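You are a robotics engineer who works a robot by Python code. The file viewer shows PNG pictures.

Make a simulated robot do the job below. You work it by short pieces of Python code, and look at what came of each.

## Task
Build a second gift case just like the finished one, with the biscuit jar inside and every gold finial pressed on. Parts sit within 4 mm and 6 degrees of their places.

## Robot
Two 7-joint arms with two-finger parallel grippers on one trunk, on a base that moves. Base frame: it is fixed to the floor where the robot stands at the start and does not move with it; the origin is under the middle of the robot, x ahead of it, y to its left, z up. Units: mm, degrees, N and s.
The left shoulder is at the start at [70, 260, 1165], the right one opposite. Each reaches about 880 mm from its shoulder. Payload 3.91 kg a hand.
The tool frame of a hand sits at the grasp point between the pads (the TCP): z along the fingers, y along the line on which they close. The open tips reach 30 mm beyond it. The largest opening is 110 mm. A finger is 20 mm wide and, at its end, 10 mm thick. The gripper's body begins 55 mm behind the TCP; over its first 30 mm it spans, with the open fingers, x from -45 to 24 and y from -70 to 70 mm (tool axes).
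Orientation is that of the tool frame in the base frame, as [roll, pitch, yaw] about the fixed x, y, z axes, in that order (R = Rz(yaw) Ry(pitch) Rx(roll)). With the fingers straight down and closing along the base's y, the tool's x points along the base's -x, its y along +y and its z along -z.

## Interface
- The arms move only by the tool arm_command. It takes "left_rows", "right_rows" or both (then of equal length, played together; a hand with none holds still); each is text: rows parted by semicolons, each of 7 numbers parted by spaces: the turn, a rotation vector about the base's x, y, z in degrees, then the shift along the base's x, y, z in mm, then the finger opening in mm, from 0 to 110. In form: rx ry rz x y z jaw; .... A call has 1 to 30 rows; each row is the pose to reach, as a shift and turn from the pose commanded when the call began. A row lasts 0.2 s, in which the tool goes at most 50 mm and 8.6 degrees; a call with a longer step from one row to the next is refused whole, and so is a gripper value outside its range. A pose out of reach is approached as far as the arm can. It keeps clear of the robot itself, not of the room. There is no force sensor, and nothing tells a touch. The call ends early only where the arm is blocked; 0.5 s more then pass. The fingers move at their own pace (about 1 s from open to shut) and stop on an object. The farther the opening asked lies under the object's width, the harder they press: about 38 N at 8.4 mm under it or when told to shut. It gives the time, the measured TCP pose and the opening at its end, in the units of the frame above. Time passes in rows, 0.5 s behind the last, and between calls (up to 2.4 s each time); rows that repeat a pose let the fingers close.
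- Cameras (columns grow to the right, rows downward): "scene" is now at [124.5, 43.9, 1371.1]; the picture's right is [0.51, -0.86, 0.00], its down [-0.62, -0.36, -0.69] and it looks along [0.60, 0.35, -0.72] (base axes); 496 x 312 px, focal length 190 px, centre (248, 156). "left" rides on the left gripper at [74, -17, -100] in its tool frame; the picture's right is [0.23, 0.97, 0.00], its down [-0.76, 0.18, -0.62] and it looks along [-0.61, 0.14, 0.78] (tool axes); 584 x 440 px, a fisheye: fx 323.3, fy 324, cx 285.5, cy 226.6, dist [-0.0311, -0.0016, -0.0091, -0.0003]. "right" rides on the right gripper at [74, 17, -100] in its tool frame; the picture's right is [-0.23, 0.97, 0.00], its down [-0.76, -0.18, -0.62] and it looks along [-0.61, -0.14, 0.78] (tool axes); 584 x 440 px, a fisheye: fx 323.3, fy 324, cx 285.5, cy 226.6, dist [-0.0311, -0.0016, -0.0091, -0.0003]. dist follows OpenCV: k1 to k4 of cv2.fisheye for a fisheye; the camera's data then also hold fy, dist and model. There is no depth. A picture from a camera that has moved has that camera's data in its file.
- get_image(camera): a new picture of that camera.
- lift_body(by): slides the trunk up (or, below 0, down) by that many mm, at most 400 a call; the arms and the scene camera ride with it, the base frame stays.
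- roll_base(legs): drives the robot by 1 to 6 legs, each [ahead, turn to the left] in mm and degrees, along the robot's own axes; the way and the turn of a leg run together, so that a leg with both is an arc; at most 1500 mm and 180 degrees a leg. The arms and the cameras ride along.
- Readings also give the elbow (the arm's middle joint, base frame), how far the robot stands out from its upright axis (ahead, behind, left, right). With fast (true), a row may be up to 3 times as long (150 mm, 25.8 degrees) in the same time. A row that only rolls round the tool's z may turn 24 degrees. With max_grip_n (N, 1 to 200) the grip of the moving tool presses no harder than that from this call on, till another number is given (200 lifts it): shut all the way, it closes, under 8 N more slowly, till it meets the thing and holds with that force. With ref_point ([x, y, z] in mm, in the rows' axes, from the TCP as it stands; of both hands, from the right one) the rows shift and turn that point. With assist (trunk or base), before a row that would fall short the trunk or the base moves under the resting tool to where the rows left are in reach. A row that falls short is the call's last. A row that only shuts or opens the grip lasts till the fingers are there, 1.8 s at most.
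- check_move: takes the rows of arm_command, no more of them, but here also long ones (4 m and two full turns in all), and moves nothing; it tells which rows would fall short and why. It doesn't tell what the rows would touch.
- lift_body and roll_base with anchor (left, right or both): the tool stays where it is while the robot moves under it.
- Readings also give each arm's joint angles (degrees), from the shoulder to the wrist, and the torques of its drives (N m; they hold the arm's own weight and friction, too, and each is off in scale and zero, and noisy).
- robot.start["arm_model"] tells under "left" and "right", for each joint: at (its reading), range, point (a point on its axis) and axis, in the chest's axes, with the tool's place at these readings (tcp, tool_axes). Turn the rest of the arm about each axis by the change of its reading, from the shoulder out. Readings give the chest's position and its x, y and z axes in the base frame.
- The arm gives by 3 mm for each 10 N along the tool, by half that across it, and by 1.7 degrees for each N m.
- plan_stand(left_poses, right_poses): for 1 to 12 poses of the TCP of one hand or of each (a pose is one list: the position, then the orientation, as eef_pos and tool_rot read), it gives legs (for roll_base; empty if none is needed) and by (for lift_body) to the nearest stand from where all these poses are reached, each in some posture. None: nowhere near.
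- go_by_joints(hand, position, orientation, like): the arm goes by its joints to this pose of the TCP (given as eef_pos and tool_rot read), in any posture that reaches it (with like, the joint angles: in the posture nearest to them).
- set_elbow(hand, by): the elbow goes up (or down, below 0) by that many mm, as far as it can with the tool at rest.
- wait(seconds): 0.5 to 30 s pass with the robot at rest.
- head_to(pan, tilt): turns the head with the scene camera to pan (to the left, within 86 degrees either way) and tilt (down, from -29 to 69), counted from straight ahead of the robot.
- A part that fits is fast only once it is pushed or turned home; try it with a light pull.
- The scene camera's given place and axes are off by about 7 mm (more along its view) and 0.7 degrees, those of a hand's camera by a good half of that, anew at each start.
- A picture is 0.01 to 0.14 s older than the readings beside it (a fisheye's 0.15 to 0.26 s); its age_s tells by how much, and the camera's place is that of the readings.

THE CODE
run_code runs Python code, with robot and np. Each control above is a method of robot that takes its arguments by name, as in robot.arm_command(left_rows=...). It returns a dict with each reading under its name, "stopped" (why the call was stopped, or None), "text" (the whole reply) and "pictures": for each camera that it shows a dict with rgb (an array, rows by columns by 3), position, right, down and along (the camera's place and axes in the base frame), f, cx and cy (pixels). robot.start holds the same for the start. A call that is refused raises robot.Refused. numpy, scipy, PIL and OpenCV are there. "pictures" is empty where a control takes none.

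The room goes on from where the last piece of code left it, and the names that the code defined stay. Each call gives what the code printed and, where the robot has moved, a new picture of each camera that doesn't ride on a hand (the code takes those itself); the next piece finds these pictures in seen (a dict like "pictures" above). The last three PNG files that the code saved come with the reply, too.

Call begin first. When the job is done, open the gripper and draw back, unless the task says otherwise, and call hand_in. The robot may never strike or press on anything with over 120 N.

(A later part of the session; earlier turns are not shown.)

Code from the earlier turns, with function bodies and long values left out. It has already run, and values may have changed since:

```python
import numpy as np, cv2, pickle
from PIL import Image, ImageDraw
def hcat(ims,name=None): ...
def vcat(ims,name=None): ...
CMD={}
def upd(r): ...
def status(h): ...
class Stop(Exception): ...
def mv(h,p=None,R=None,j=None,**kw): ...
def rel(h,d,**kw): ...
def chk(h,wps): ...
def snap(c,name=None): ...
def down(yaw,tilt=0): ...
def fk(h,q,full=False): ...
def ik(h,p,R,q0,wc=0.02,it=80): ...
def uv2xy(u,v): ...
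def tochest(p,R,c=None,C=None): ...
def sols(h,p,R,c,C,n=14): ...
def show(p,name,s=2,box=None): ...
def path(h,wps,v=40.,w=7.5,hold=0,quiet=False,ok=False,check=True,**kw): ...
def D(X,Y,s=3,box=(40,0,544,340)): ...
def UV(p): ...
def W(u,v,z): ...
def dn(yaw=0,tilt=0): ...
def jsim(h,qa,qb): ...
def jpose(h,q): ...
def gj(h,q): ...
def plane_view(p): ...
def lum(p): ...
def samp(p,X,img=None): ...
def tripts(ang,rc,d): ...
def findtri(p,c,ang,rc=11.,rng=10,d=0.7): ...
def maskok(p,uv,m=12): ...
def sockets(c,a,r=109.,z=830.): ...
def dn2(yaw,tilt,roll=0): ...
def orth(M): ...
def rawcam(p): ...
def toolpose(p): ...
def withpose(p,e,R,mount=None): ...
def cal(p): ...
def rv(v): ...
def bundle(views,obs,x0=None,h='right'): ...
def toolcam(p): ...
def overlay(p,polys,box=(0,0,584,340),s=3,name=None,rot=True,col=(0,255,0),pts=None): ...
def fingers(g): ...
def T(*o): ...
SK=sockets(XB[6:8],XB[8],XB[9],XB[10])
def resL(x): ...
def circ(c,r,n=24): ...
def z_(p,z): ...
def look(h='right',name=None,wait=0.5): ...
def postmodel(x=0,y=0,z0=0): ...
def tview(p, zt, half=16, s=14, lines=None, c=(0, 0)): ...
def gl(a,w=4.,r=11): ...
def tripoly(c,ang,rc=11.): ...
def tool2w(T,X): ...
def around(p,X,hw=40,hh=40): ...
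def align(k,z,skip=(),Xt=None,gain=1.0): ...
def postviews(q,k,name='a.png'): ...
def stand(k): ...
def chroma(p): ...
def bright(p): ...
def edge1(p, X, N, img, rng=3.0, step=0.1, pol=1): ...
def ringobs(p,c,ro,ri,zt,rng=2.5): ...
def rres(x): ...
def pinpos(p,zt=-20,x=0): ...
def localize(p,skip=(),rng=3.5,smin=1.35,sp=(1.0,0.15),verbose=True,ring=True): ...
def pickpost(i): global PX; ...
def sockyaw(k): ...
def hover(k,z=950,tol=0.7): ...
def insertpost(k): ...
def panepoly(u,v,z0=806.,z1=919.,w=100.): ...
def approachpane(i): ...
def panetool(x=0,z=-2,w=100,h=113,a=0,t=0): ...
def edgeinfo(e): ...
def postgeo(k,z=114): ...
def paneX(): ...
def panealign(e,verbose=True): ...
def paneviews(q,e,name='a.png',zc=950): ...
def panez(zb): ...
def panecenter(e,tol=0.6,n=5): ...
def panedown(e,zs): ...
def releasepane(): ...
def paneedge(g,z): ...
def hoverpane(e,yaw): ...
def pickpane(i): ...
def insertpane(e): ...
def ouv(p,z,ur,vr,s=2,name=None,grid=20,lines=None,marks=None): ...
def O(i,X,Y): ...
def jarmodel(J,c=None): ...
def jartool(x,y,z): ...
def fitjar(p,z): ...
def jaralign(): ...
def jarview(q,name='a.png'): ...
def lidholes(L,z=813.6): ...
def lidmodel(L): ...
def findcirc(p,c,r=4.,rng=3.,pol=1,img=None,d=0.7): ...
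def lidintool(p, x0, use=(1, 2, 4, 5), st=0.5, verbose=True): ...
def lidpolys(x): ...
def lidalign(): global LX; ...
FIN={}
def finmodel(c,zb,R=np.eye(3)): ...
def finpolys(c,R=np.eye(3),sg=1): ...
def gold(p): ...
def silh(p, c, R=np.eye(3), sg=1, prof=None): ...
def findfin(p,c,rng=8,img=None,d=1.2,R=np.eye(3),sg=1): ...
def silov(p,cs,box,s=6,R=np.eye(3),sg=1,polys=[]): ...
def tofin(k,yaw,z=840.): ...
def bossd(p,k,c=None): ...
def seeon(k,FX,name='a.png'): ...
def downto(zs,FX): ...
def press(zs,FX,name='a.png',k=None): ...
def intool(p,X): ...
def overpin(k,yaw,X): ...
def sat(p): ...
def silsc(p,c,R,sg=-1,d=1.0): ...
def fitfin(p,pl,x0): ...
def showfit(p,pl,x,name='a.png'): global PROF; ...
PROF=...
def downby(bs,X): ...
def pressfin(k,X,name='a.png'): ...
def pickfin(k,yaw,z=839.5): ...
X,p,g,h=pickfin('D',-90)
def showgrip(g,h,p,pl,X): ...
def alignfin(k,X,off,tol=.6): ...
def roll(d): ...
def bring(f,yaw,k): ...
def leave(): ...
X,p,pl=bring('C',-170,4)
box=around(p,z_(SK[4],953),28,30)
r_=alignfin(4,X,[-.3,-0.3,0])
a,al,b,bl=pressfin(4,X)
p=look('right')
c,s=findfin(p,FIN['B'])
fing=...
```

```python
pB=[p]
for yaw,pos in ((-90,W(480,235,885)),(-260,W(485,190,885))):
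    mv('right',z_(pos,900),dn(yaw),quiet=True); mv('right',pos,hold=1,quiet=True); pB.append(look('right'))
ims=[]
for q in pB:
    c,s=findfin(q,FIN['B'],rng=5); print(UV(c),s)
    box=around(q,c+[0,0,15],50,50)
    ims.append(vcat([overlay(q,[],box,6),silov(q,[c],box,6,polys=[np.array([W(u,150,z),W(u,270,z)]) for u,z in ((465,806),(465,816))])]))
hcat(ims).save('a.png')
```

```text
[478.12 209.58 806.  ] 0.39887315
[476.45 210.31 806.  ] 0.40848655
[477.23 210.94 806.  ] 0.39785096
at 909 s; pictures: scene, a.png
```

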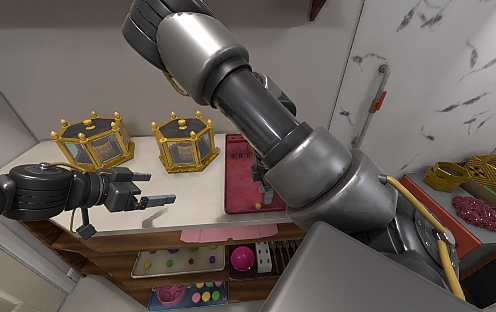

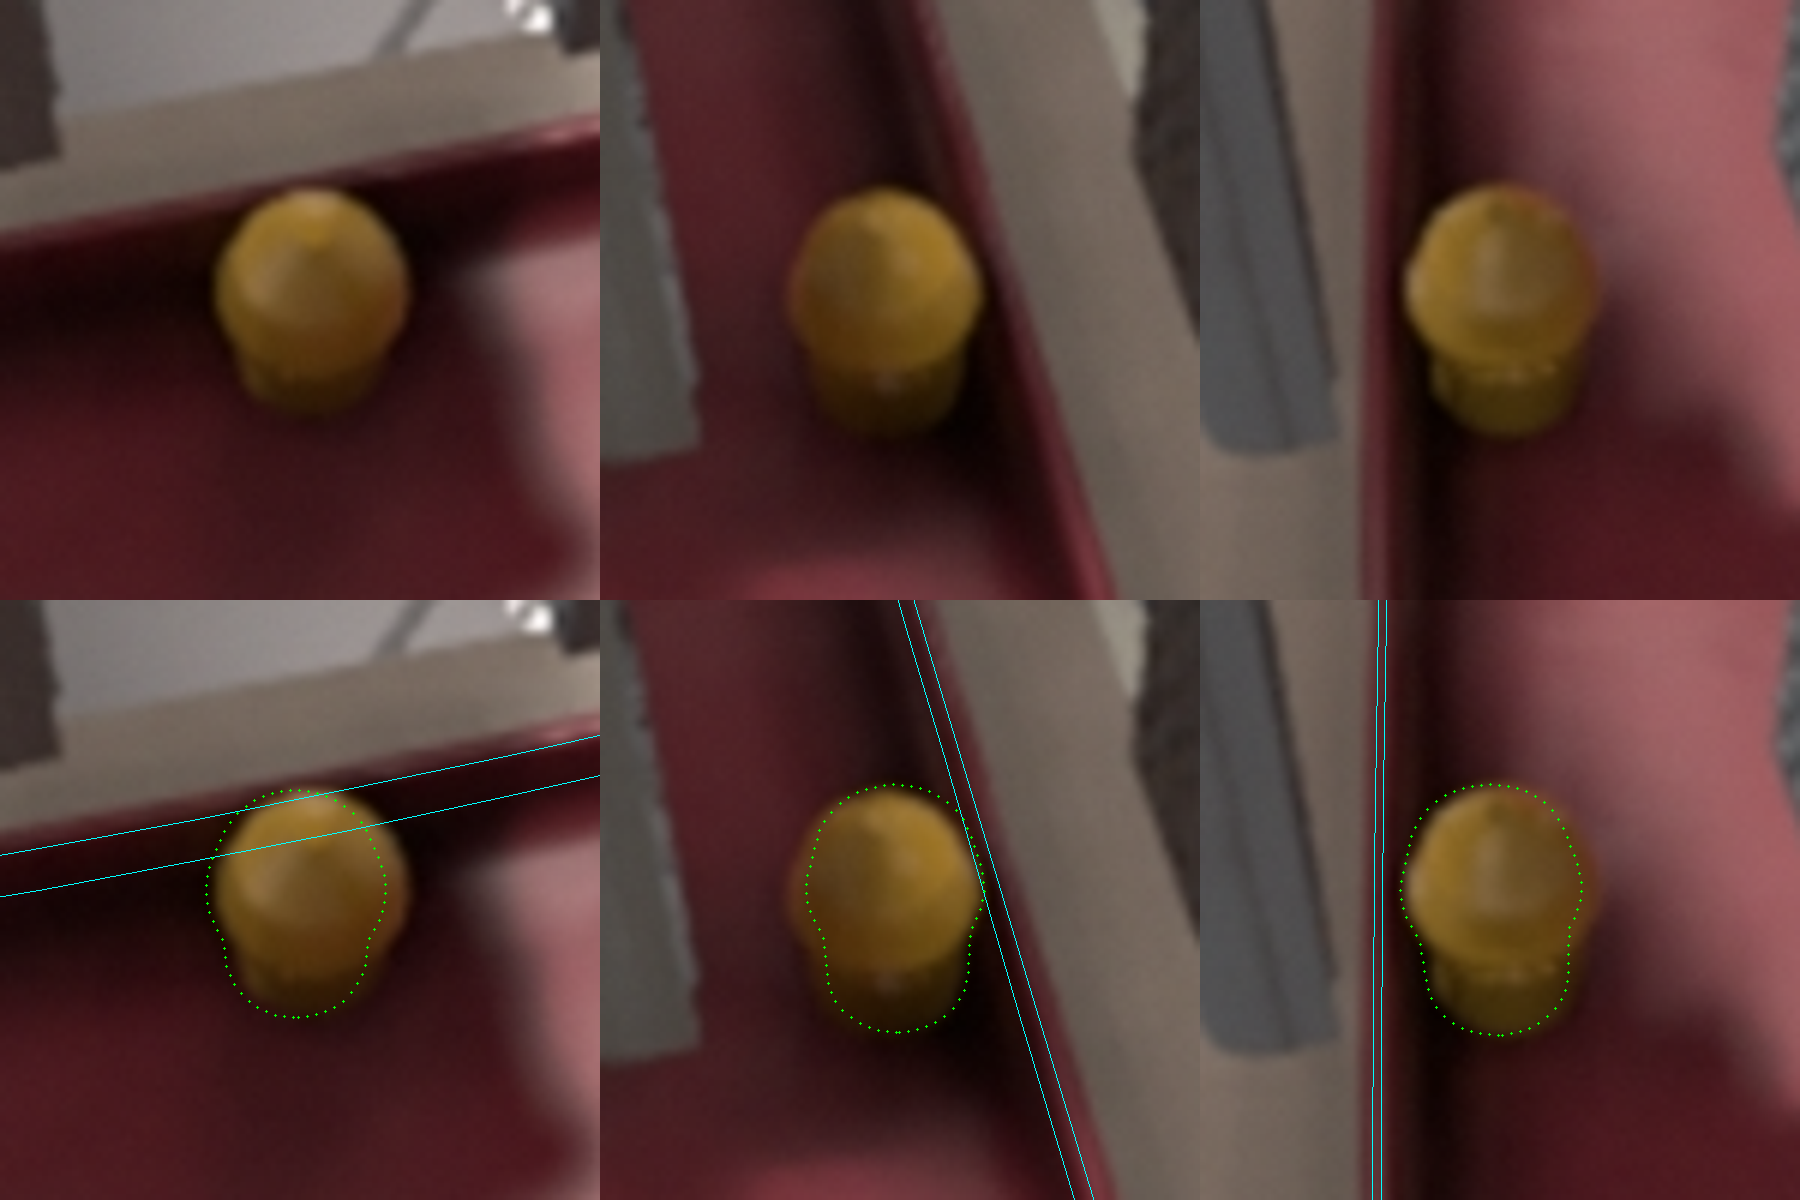

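```python
PROF0=PROF; PROF=[(7.6,0),(7.7,11.5),(7.4,13),(9.9,16.5),(7.4,23.0),(0.5,30.5)]
for q in pB: print(UV(findfin(q,FIN['B'],rng=4)[0]))
c=W(477.8,210.8,806); R=dn(-180); offB=W(4,0,0); z=840.5
mv('right',z_(CMD['right'][0],900),quiet=True); mv('right',z_(c+offB,900),R,quiet=True); mv('right',z_(c+offB,880),v=12,hold=1,quiet=True)
for zz in (862,848,z,z,z,z):
    p=look('right'); c,s=findfin(p,c,rng=3); d=z_(c+offB,zz)-p['tool'][0]; print(UV(c),round(s,2),'d(tool)',R.T@d)
    dt=R.T@d
    if zz==z and abs(dt[1])<.5 and abs(dt[0])<1 and abs(dt[2])<1: break
    assert np.hypot(*d[:2])<4
    rel('right',d*[.6,.6,1 if abs(d[2])>3 else .65],v=6,hold=1,quiet=True)
p=look('right'); c,s=findfin(p,c,rng=3); FIN['B']=c; print(p['tool'][1].T@(c-p['tool'][0]),UV(p['tool'][0]))
silov(p,[c],around(p,c+[0,0,15],90,70),5).save('a.png')
```

```text
[478.05 210.11 806.  ]
[476.52 209.77 806.  ]
[477.35 211.42 806.  ]
[478.24 210.07 806.  ] 0.4 d(tool) [ 2.98 -0.41 17.33]
[478.67 211.4  806.  ] 0.39 d(tool) [ 1.35 -1.08 14.28]
[478.94 210.41 806.  ] 0.38 d(tool) [0.49 0.74 7.16]
[479.93 209.85 806.  ] 0.36 d(tool) [0.14 0.81 0.12]
[479.86 209.97 806.  ] 0.36 d(tool) [0.11 0.7  0.22]
[479.23 209.92 806.  ] 0.35 d(tool) [-0.01 -0.27  0.12]
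[-4.12 -0.6  34.67] [483.25 209.7  840.67]
at 920 s; pictures: scene, a.png
```

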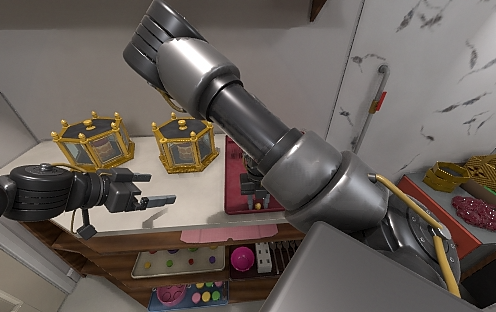

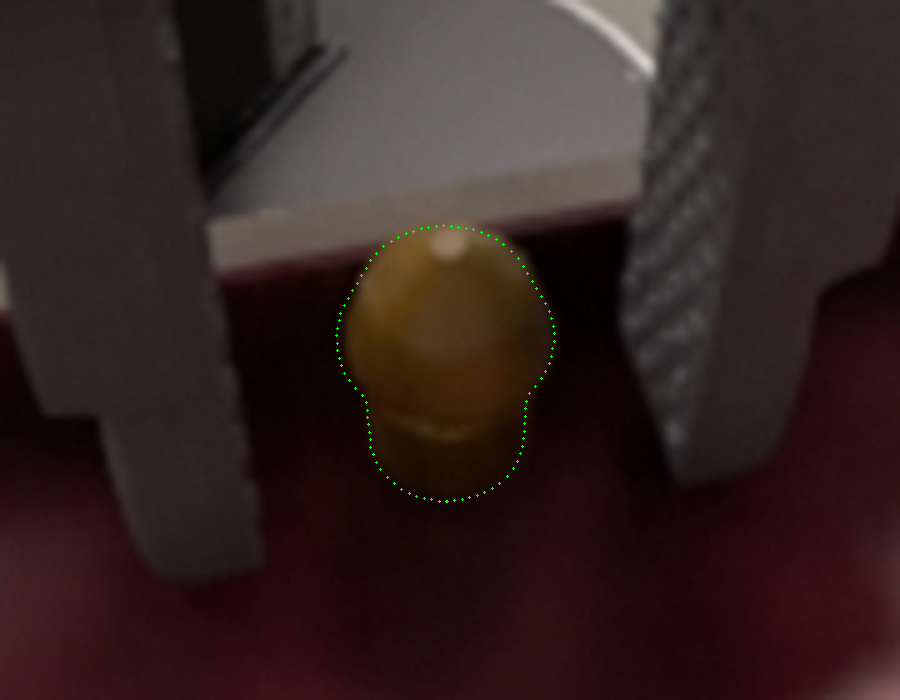

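```python
rel('right',R@np.array([-1.,-0.6,0]),hold=1,quiet=True)
p=look('right'); c,s=findfin(p,c,rng=2); X0=p['tool'][1].T@(c-p['tool'][0]); print(X0)
assert abs(X0[1])<1.0
mv('right',None,None,j=25,hold=1,quiet=True,max_grip_n=200); mv('right',None,None,j=0,hold=3,quiet=True)
g=look('right'); X1=g['tool'][1].T@(c-g['tool'][0]); X=np.array([(X0[0]+X1[0])/2,0,X1[2]]); print(X1,g['gap'])
assert 16<g['gap']<20
rel('right',[0,0,15],v=4,quiet=True); mv('right',z_(CMD['right'][0],900),v=15,quiet=True); h=look('right'); mv('right',z_(CMD['right'][0],1050),v=30,quiet=True)
mv('right',W(630,300,1050),dn(-60),v=30,quiet=True); roll(120)
path('right',[(z_(SK[3],1050)-dn(-25)@X*[1,1,0],dn(-25),None),(z_(SK[3],1030)-dn(-25)@X*[1,1,0],dn(-25),None,15)],hold=1,quiet=True)
p=look('right'); pl=look('left',wait=0); showgrip(g,h,p,pl,X); print(g['gap'],h['gap'],p['gap'])
b,s,b1,b2=bossd(p,3); box=around(p,z_(SK[3],953),28,30)
hcat([overlay(p,[],box,9),overlay(p,[circ(b,13.5),circ(b,4),circ(z_(b,956),2.8)],box,9,pts=np.array([z_(b,960)]))]).save('b.png')
```

```text
[-3.65 -1.18 34.6 ]
Traceback (most recent call last):
  File "code151", line 3, in <module>
    assert abs(X0[1])<1.0
           ^^^^^^^^^^^^^^
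AssertionError
at 921 s; pictures: scene
```

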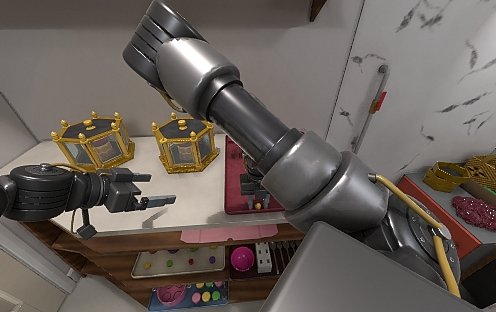

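```python
def gam(p,g=.55):
    q=dict(p); q['rgb']=(255*(p['rgb']/255.)**g).astype(np.uint8); return q
q=toolcam(p); silov(gam(q),[np.array([-3.65,0,34.6])],around(q,[-3,0,20],60,50),8,sg=-1).save('a.png'); print(status('right'))
```

```text
right t=921 pos [416.7 320.9 840.8] err [-0.9  -1.92 -0.21] rerr [-0.22  0.05 -0.15] gap 38.2 q [120.   -6.7 127.5 137.1  46.1  -0.7  15.6]
at 921 s; pictures: a.png
```

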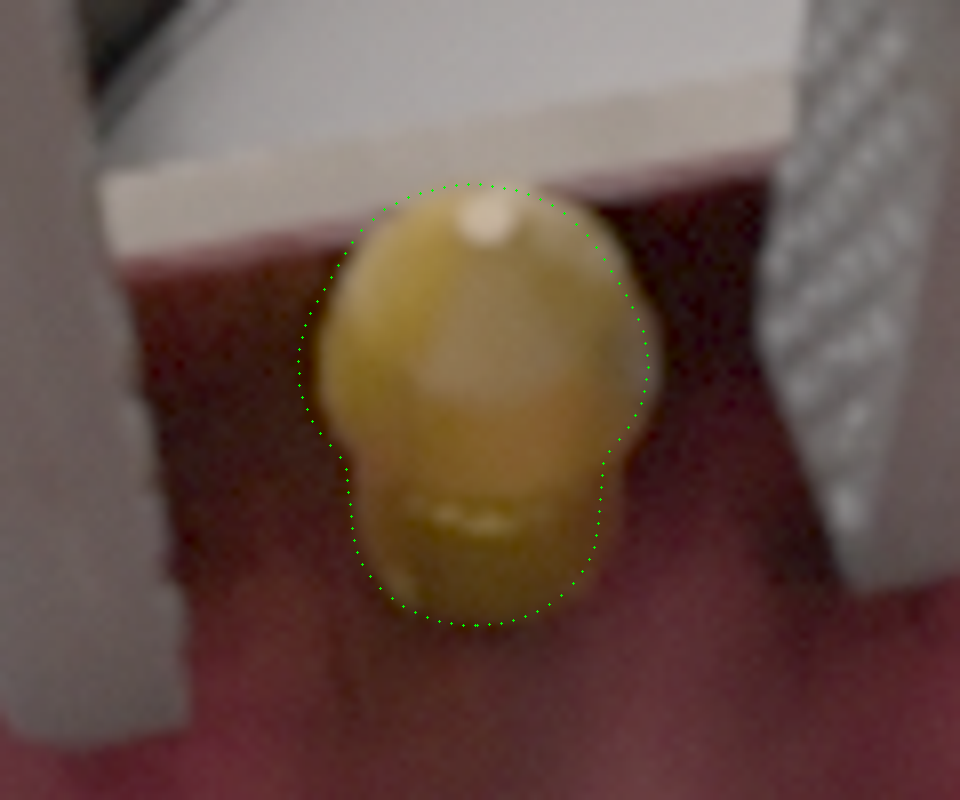

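```python
for it in range(4):
    rel('right',R@np.array([0,X0[1]*.7,0]),hold=1,quiet=True)
    p=look('right'); c,s=findfin(p,c,rng=2); X0=p['tool'][1].T@(c-p['tool'][0]); print(X0)
    if abs(X0[1])<.5: break
assert abs(X0[1])<.7
mv('right',None,None,j=25,hold=1,quiet=True,max_grip_n=200); mv('right',None,None,j=0,hold=3,quiet=True)
g=look('right'); X1=g['tool'][1].T@(c-g['tool'][0]); X=np.array([(X0[0]+X1[0])/2,0,X1[2]]); print(X1,g['gap'])
assert 16<g['gap']<20
rel('right',[0,0,15],v=4,quiet=True); mv('right',z_(CMD['right'][0],900),v=15,quiet=True); h=look('right'); mv('right',z_(CMD['right'][0],1050),v=30,quiet=True)
mv('right',W(630,300,1050),dn(-60),v=30,quiet=True); roll(120)
path('right',[(z_(SK[3],1050)-dn(-25)@X*[1,1,0],dn(-25),None),(z_(SK[3],1030)-dn(-25)@X*[1,1,0],dn(-25),None,15)],hold=1,quiet=True)
p=look('right'); pl=look('left',wait=0); showgrip(g,h,p,pl,X); print(g['gap'],h['gap'],p['gap'])
b,s,b1,b2=bossd(p,3); box=around(p,z_(SK[3],953),28,30)
hcat([overlay(p,[],box,9),overlay(p,[circ(b,13.5),circ(b,4),circ(z_(b,956),2.8)],box,9,pts=np.array([z_(b,960)]))]).save('b.png')
```

```text
[-2.22  0.77 33.74]
[-2.57  0.09 34.36]
[-2.89  0.22 34.12] 16.8
rolled 120 None [-43.4, 326.3, 59.9] [  37.54  326.84 1095.8 ] R [ 713.04  384.14 1048.4 ] L [520.44 575.74 969.3 ]
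16.8 16.8 16.8
at 938 s; pictures: scene, a.png, b.png
```

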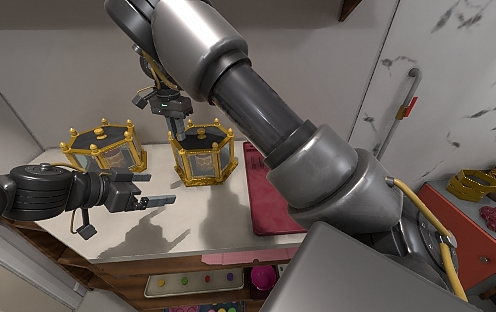

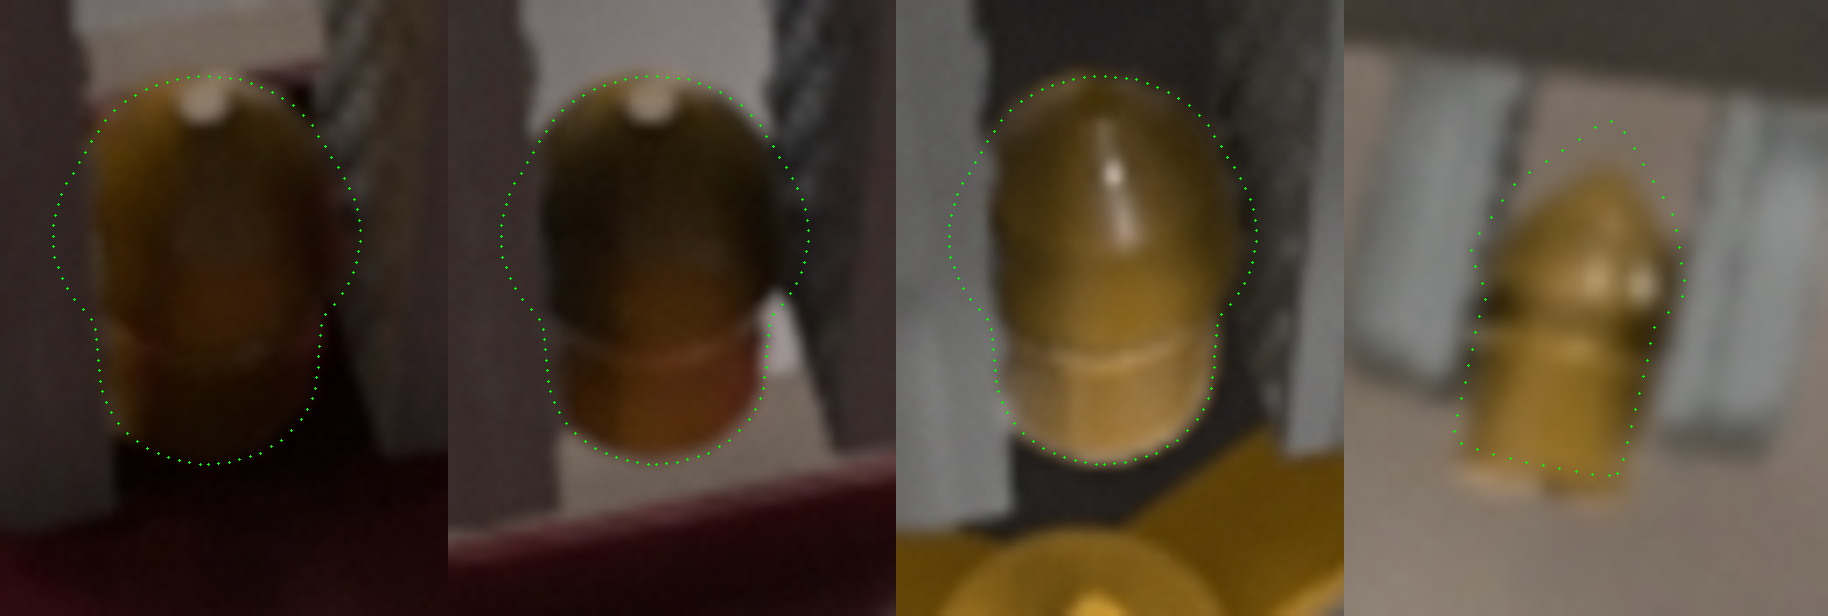

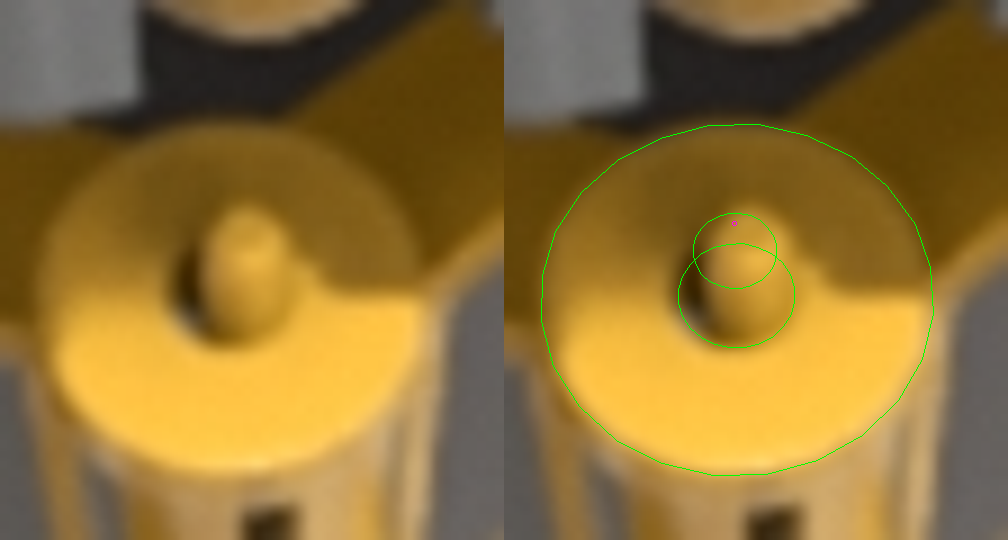

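```python
r_=alignfin(3,X,[-.1,-0.9,0]); print(r_)
if r_<.9: ok=downby([958,955,952,949],X); p,d=seeon(3,X)
```

```text
bottom [706.17 533.38 980.34] boss [0.07 0.29] 0.96 d(tool) [-0.73  1.85 31.34] [-0.71  1.95 31.34] gap 16.8
  bottom [706.64 534.33 964.04] boss [-0.41  1.24] 0.86 d(tool) [ 0.19  1.43 15.04] [ 0.11  1.55 15.04] gap 16.8
0.560872268893518
  cmd bottom 958.0 is 959.1 lag 1.1 xy [-2.77 -1.7 ] gap 16.8 rerr [ 0.04  0.2  -0.25]
  cmd bottom 955.0 is 956.6 lag 1.6 xy [-1.36 -0.2 ] gap 16.8 rerr [ 0.04  0.2  -0.25]
  cmd bottom 952.0 is 952.8 lag 0.8 xy [-0.78 -0.76] gap 16.8 rerr [ 0.04  0.2  -0.25]
  cmd bottom 949.0 is 949.8 lag 0.8 xy [-1.54 -1.7 ] gap 16.8 rerr [ 0.04  0.2  -0.25]
  bottom [706.29 533.45 948.76] boss [-2.83  3.09] 0.64 d(tool) [ 3.28  3.03 -0.23] [ 3.41  3.71 -0.23] gap 16.8
at 944 s; pictures: scene, a.png
```

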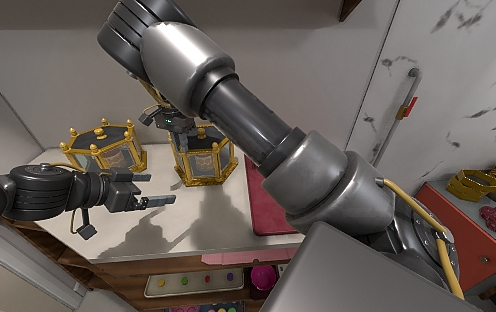

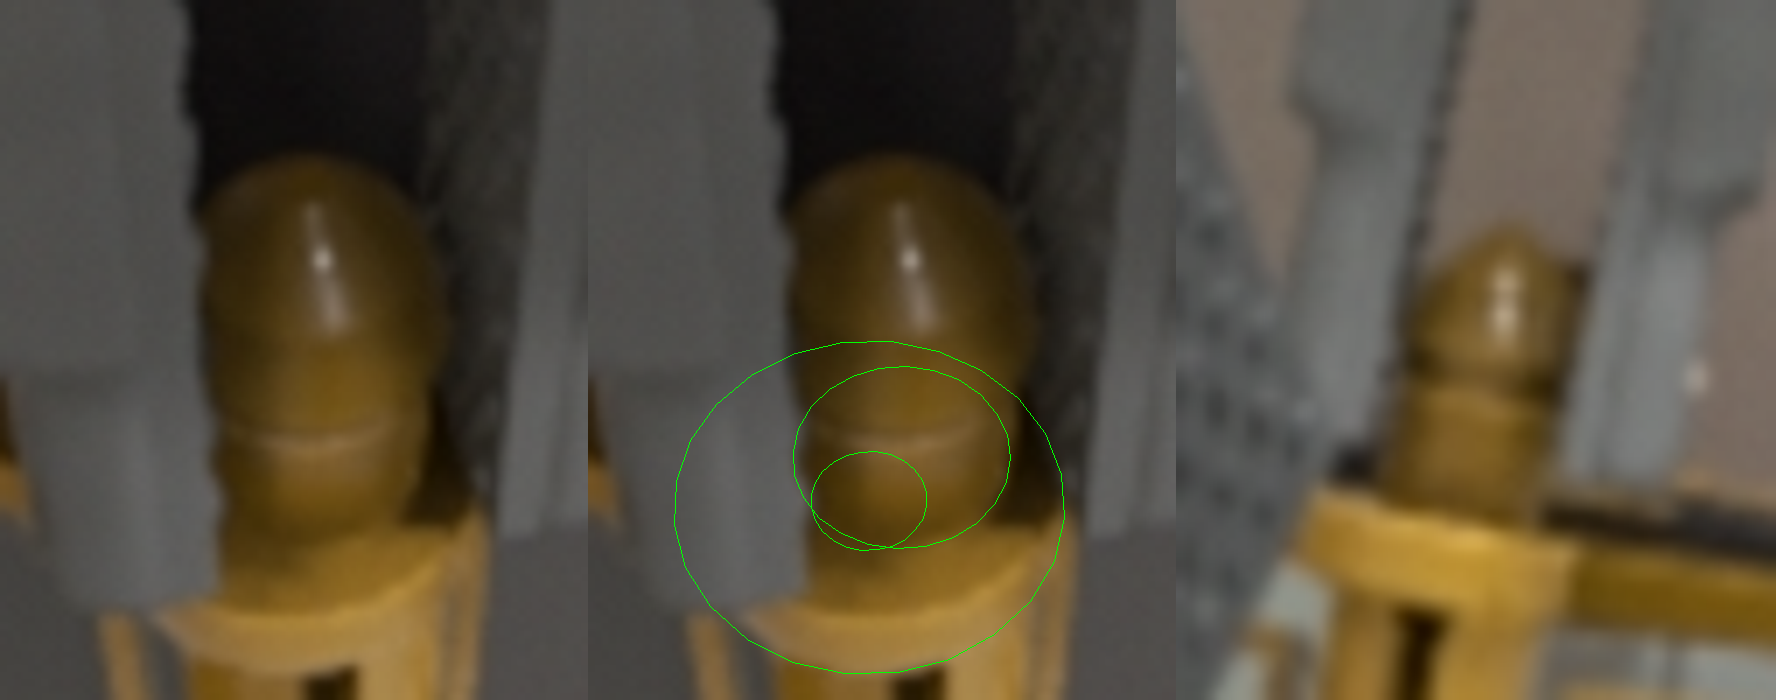

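```python
a,al,b,bl=pressfin(3,X)
```

```text
cmd bottom 946.0 is 949.6 lag 3.6 xy [-0.8  -0.03] gap 16.8 rerr [ 0.12  0.08 -0.15]
  cmd bottom 943.0 is 951.0 lag 8.0 xy [-1.46 -0.17] gap 16.8 rerr [ 0.18 -0.14 -0.05]
  cmd bottom 940.5 is 951.0 lag 10.5 xy [-1.29 -0.32] gap 16.8 rerr [ 0.28 -0.15 -0.05]
  cmd bottom 951.0 is 951.0 lag -0.0 xy [-1.12 -0.88] gap 16.8 rerr [ 0.02  0.1  -0.25]
  cmd bottom 955.5 is 956.6 lag 1.1 xy [-0.83  0.29] gap 16.8 rerr [ 0.02  0.1  -0.25]
  cmd bottom 944.0 is 950.8 lag 6.8 xy [-1.51 -0.37] gap 16.8 rerr [ 0.18 -0.14 -0.15]
  cmd bottom 951.0 is 950.9 lag -0.1 xy [-0.05 -0.32] gap 16.8 rerr [ 0.02  0.1  -0.15]
at 951 s; pictures: scene, a.png
```

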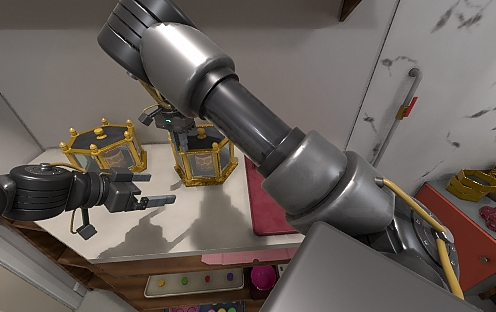

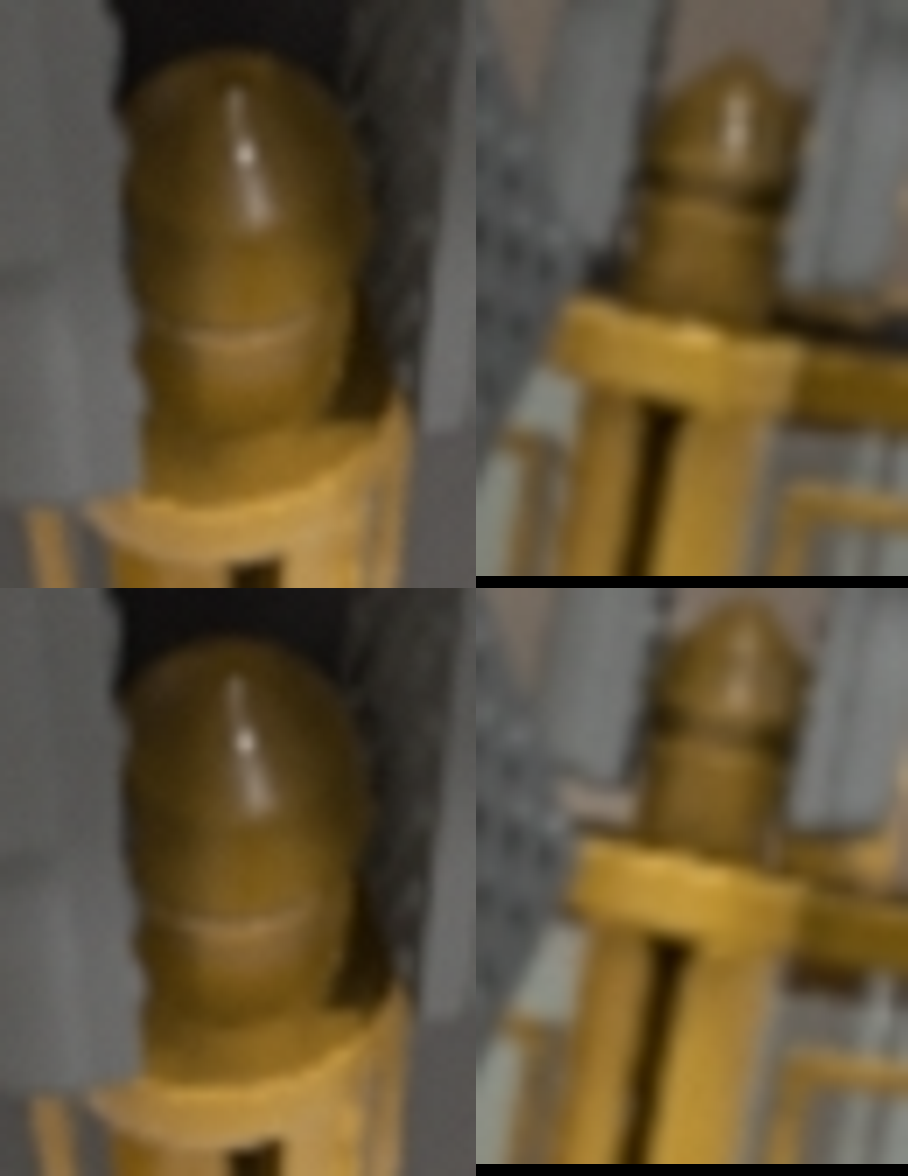

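```python
PROF=PROF0
mv('right',None,None,j=40,hold=1,quiet=True)
rel('right',[0,0,30],v=10,quiet=True); mv('right',z_(CMD['right'][0],1050),quiet=True)
mv('right',W(770,470,1075),dn(-10),j=110,hold=1)
p=look('right','end1')
polys=sum([[circ(z_(SK[k],949),13.5)] for k in range(6)],[])
silov(p,[z_(SK[k],949.5) for k in range(6)],(0,0,584,330),3,polys=polys).save('a.png')
print(UV(CMD['left'][0]))
mv('left',W(560,680,965),dn(-5,54),hold=1)
pl=look('left','end1l'); overlay(pl,[],(0,0,584,330),3,'b.png')
```

```text
right t=955 pos [ 630.7  643.3 1077.6] err [-1.04 -0.67  2.6 ] rerr [-0.02  0.3  -0.05] gap 109.9 q [128.7   6.1 134.1  55.5  75.7  57.9 -87.5]
[520.44 575.74 969.3 ]
left t=957 pos [376.  795.  966.5] err [-0.78 -1.27  1.5 ] rerr [-0.13  0.08 -0.11] gap 110.1 q [ 89.9   6.8 -82.6  88.8 -47.6 -25.  109.5]
at 958 s; pictures: scene, a.png, b.png
```

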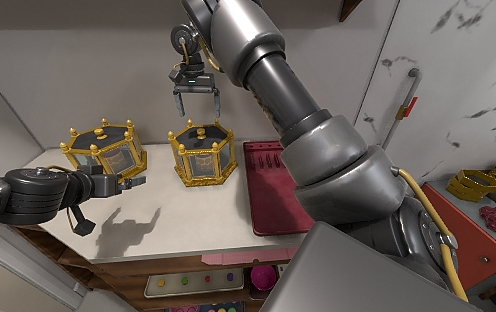

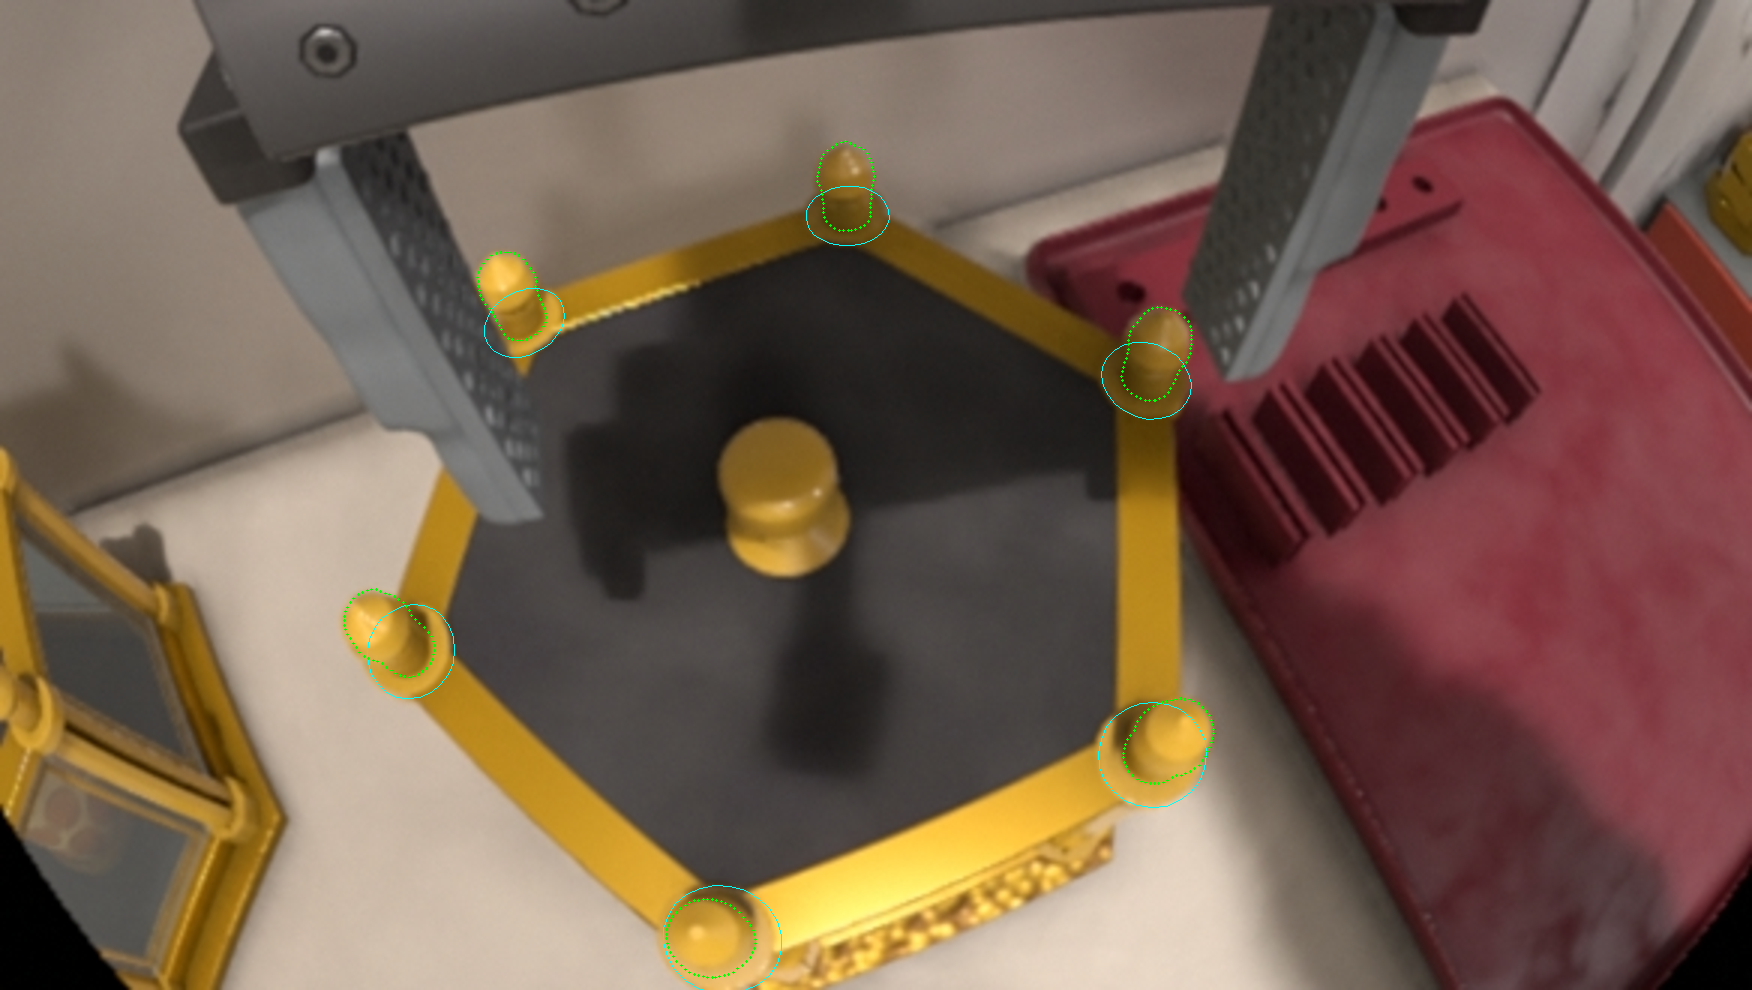

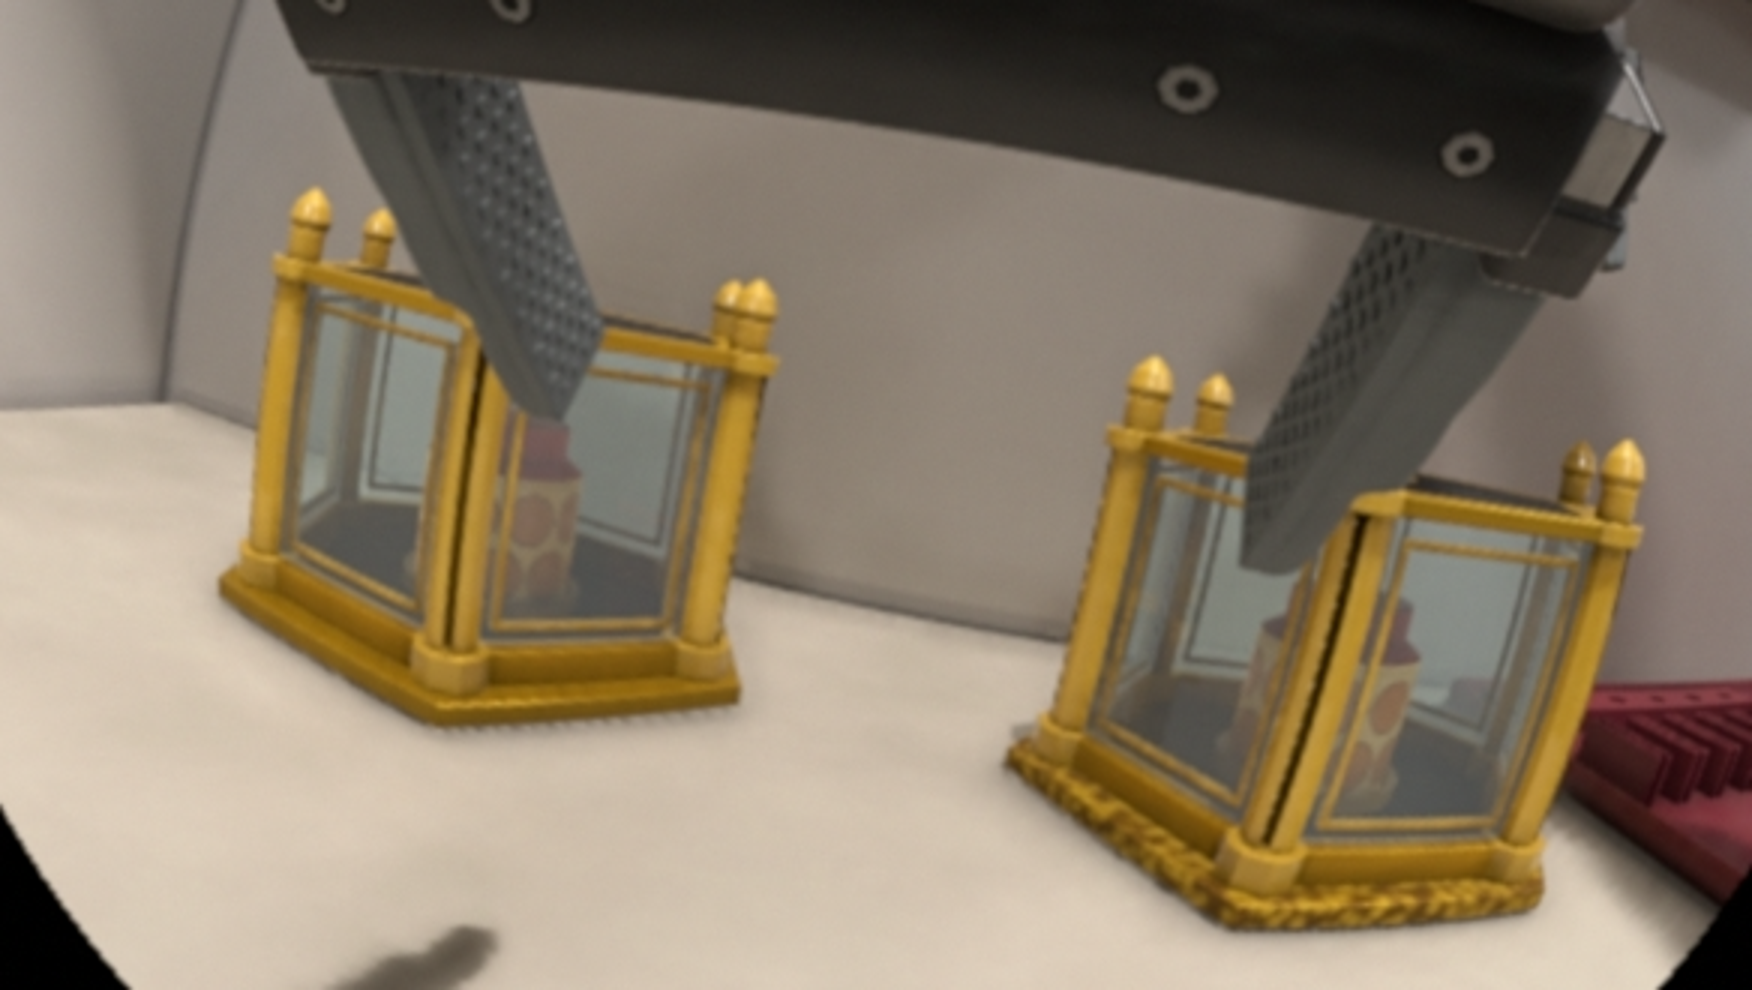

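```python
mv('left',W(590,650,962),dn(-40,54),hold=1,quiet=True)
a=look('left','end2l')
silov(a,[z_(SK[k],949.5) for k in range(6)],(130,30,430,270),5,polys=[circ(z_(SK[k],949),13.5) for k in (2,3,4)]+[circ(z_(SK[k],827.4),13.5) for k in (2,3,4)]).save('a.png')
mv('left',W(540,700,962),dn(-10,54),quiet=True)
print(chk('left',[(W(560,780,962),dn(10,54))]))
mv('left',W(560,780,962),dn(10,54),hold=1,quiet=True)
b=look('left','end3l'); overlay(b,[],(130,30,430,270),5,'b.png')
```

```text
every row is in reach
at 963 s; pictures: scene, a.png, b.png
```

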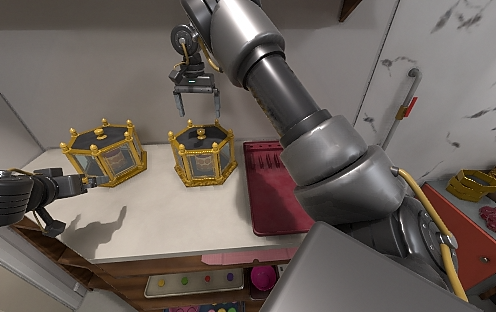

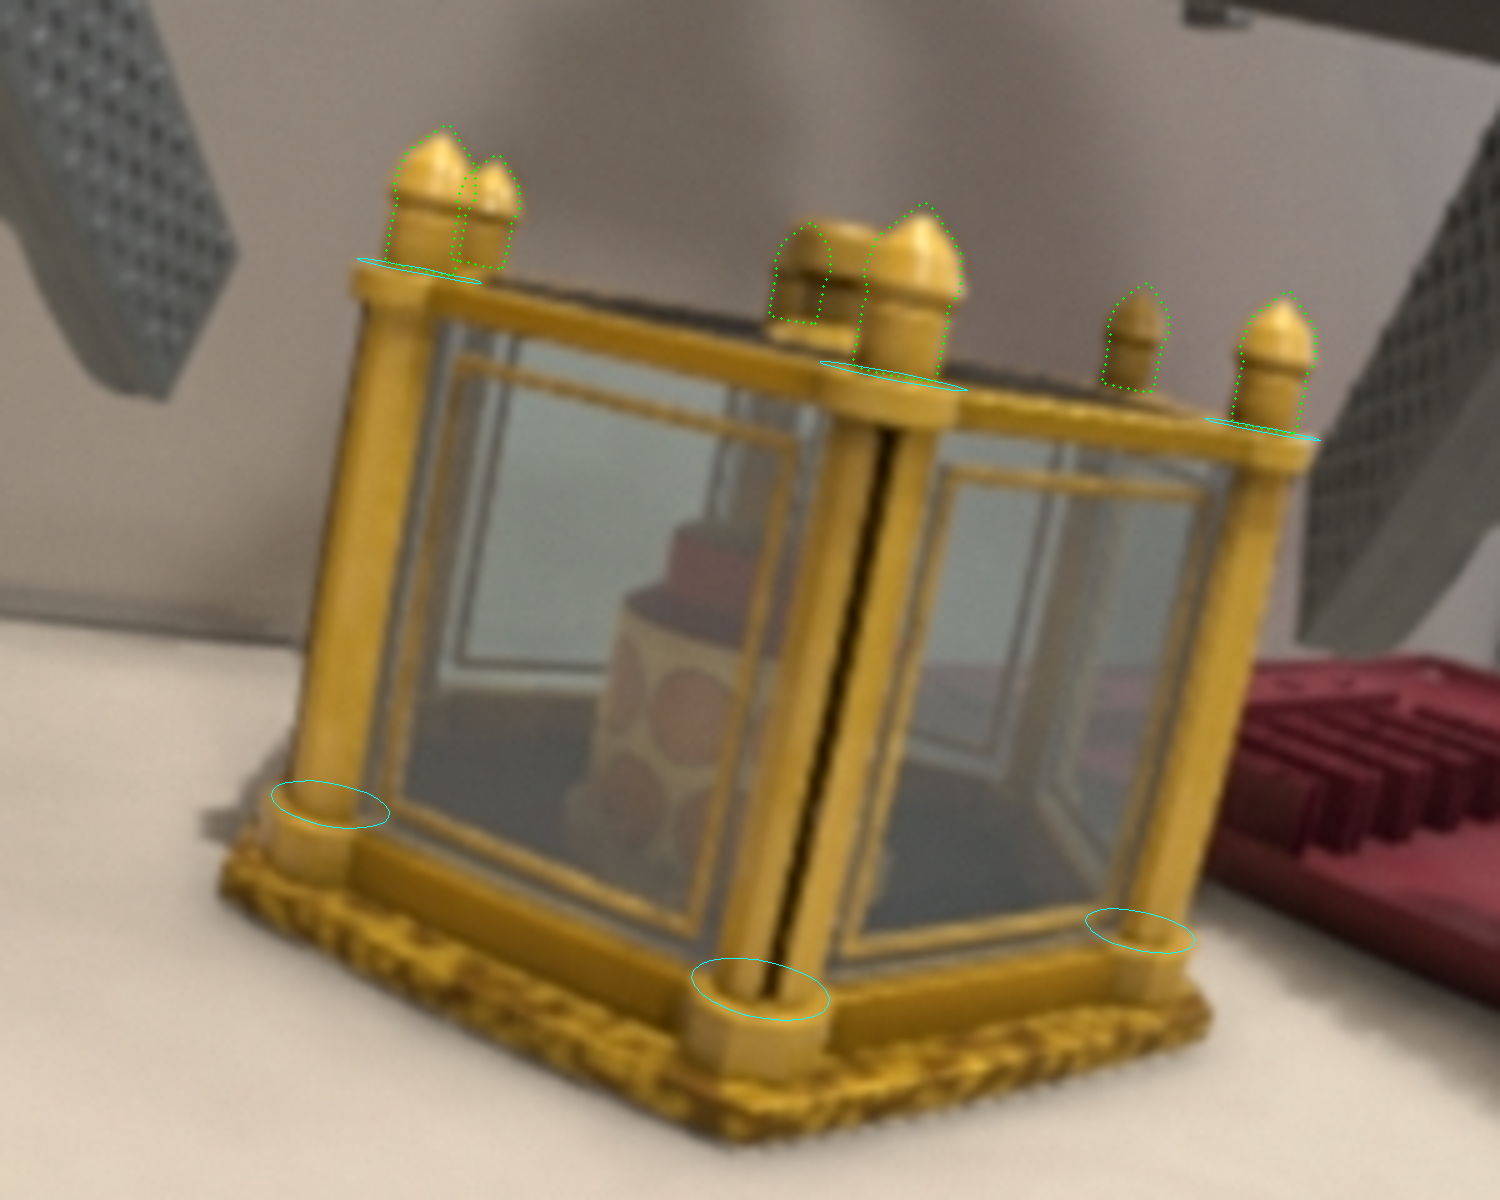

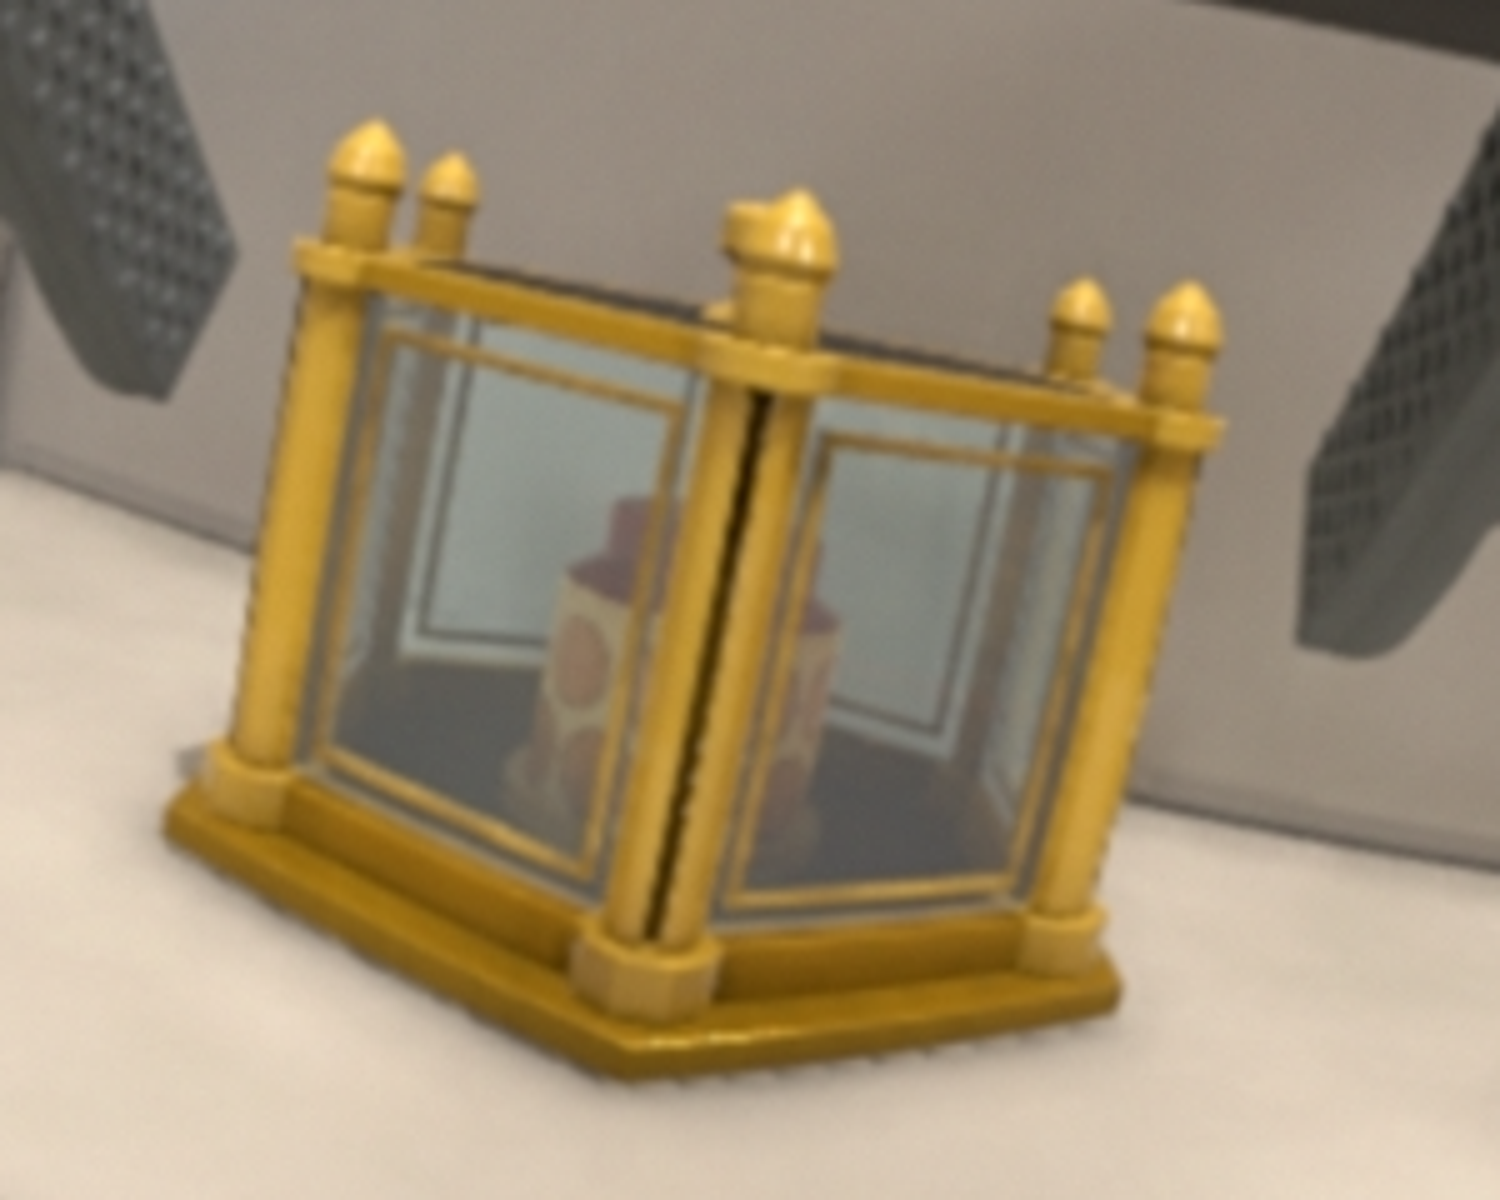

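```python
mv('left',W(470,640,1000),dn(-15,54),hold=1)
mv('right',W(680,270,1080),dn(-70),hold=1)
roll(-150)
upd(robot.wait(seconds=3))
a=look('left',wait=0); overlay(a,[],(0,0,584,330),2.5 if False else 3,'a.png')
s_=snap('scene'); Image.fromarray(s_['rgb']).resize((1488,936),Image.BICUBIC).save('b.png')
```

```text
left t=965 pos [299.6 736.1 999.9] err [ 0.32  0.62 -0.1 ] rerr [-0.   -0.1  -0.15] gap 110.1 q [ 94.   15.1 -78.4 109.8 -54.3 -21.4 117.8]
right t=967 pos [ 590.1  428.5 1082.8] err [-3.26  0.46  2.8 ] rerr [ 0.42 -0.08 -0.05] gap 109.9 q [141.2  -5.  105.2 105.8  64.   45.7 -79.2]
rolled -150 None [-120.8, 193.7, 59.5] [ -67.52  219.36 1085.3 ] R [ 573.8   164.83 1083.8 ] L [366.15 533.99 998.4 ]
at 972 s; pictures: scene, a.png, b.png
```

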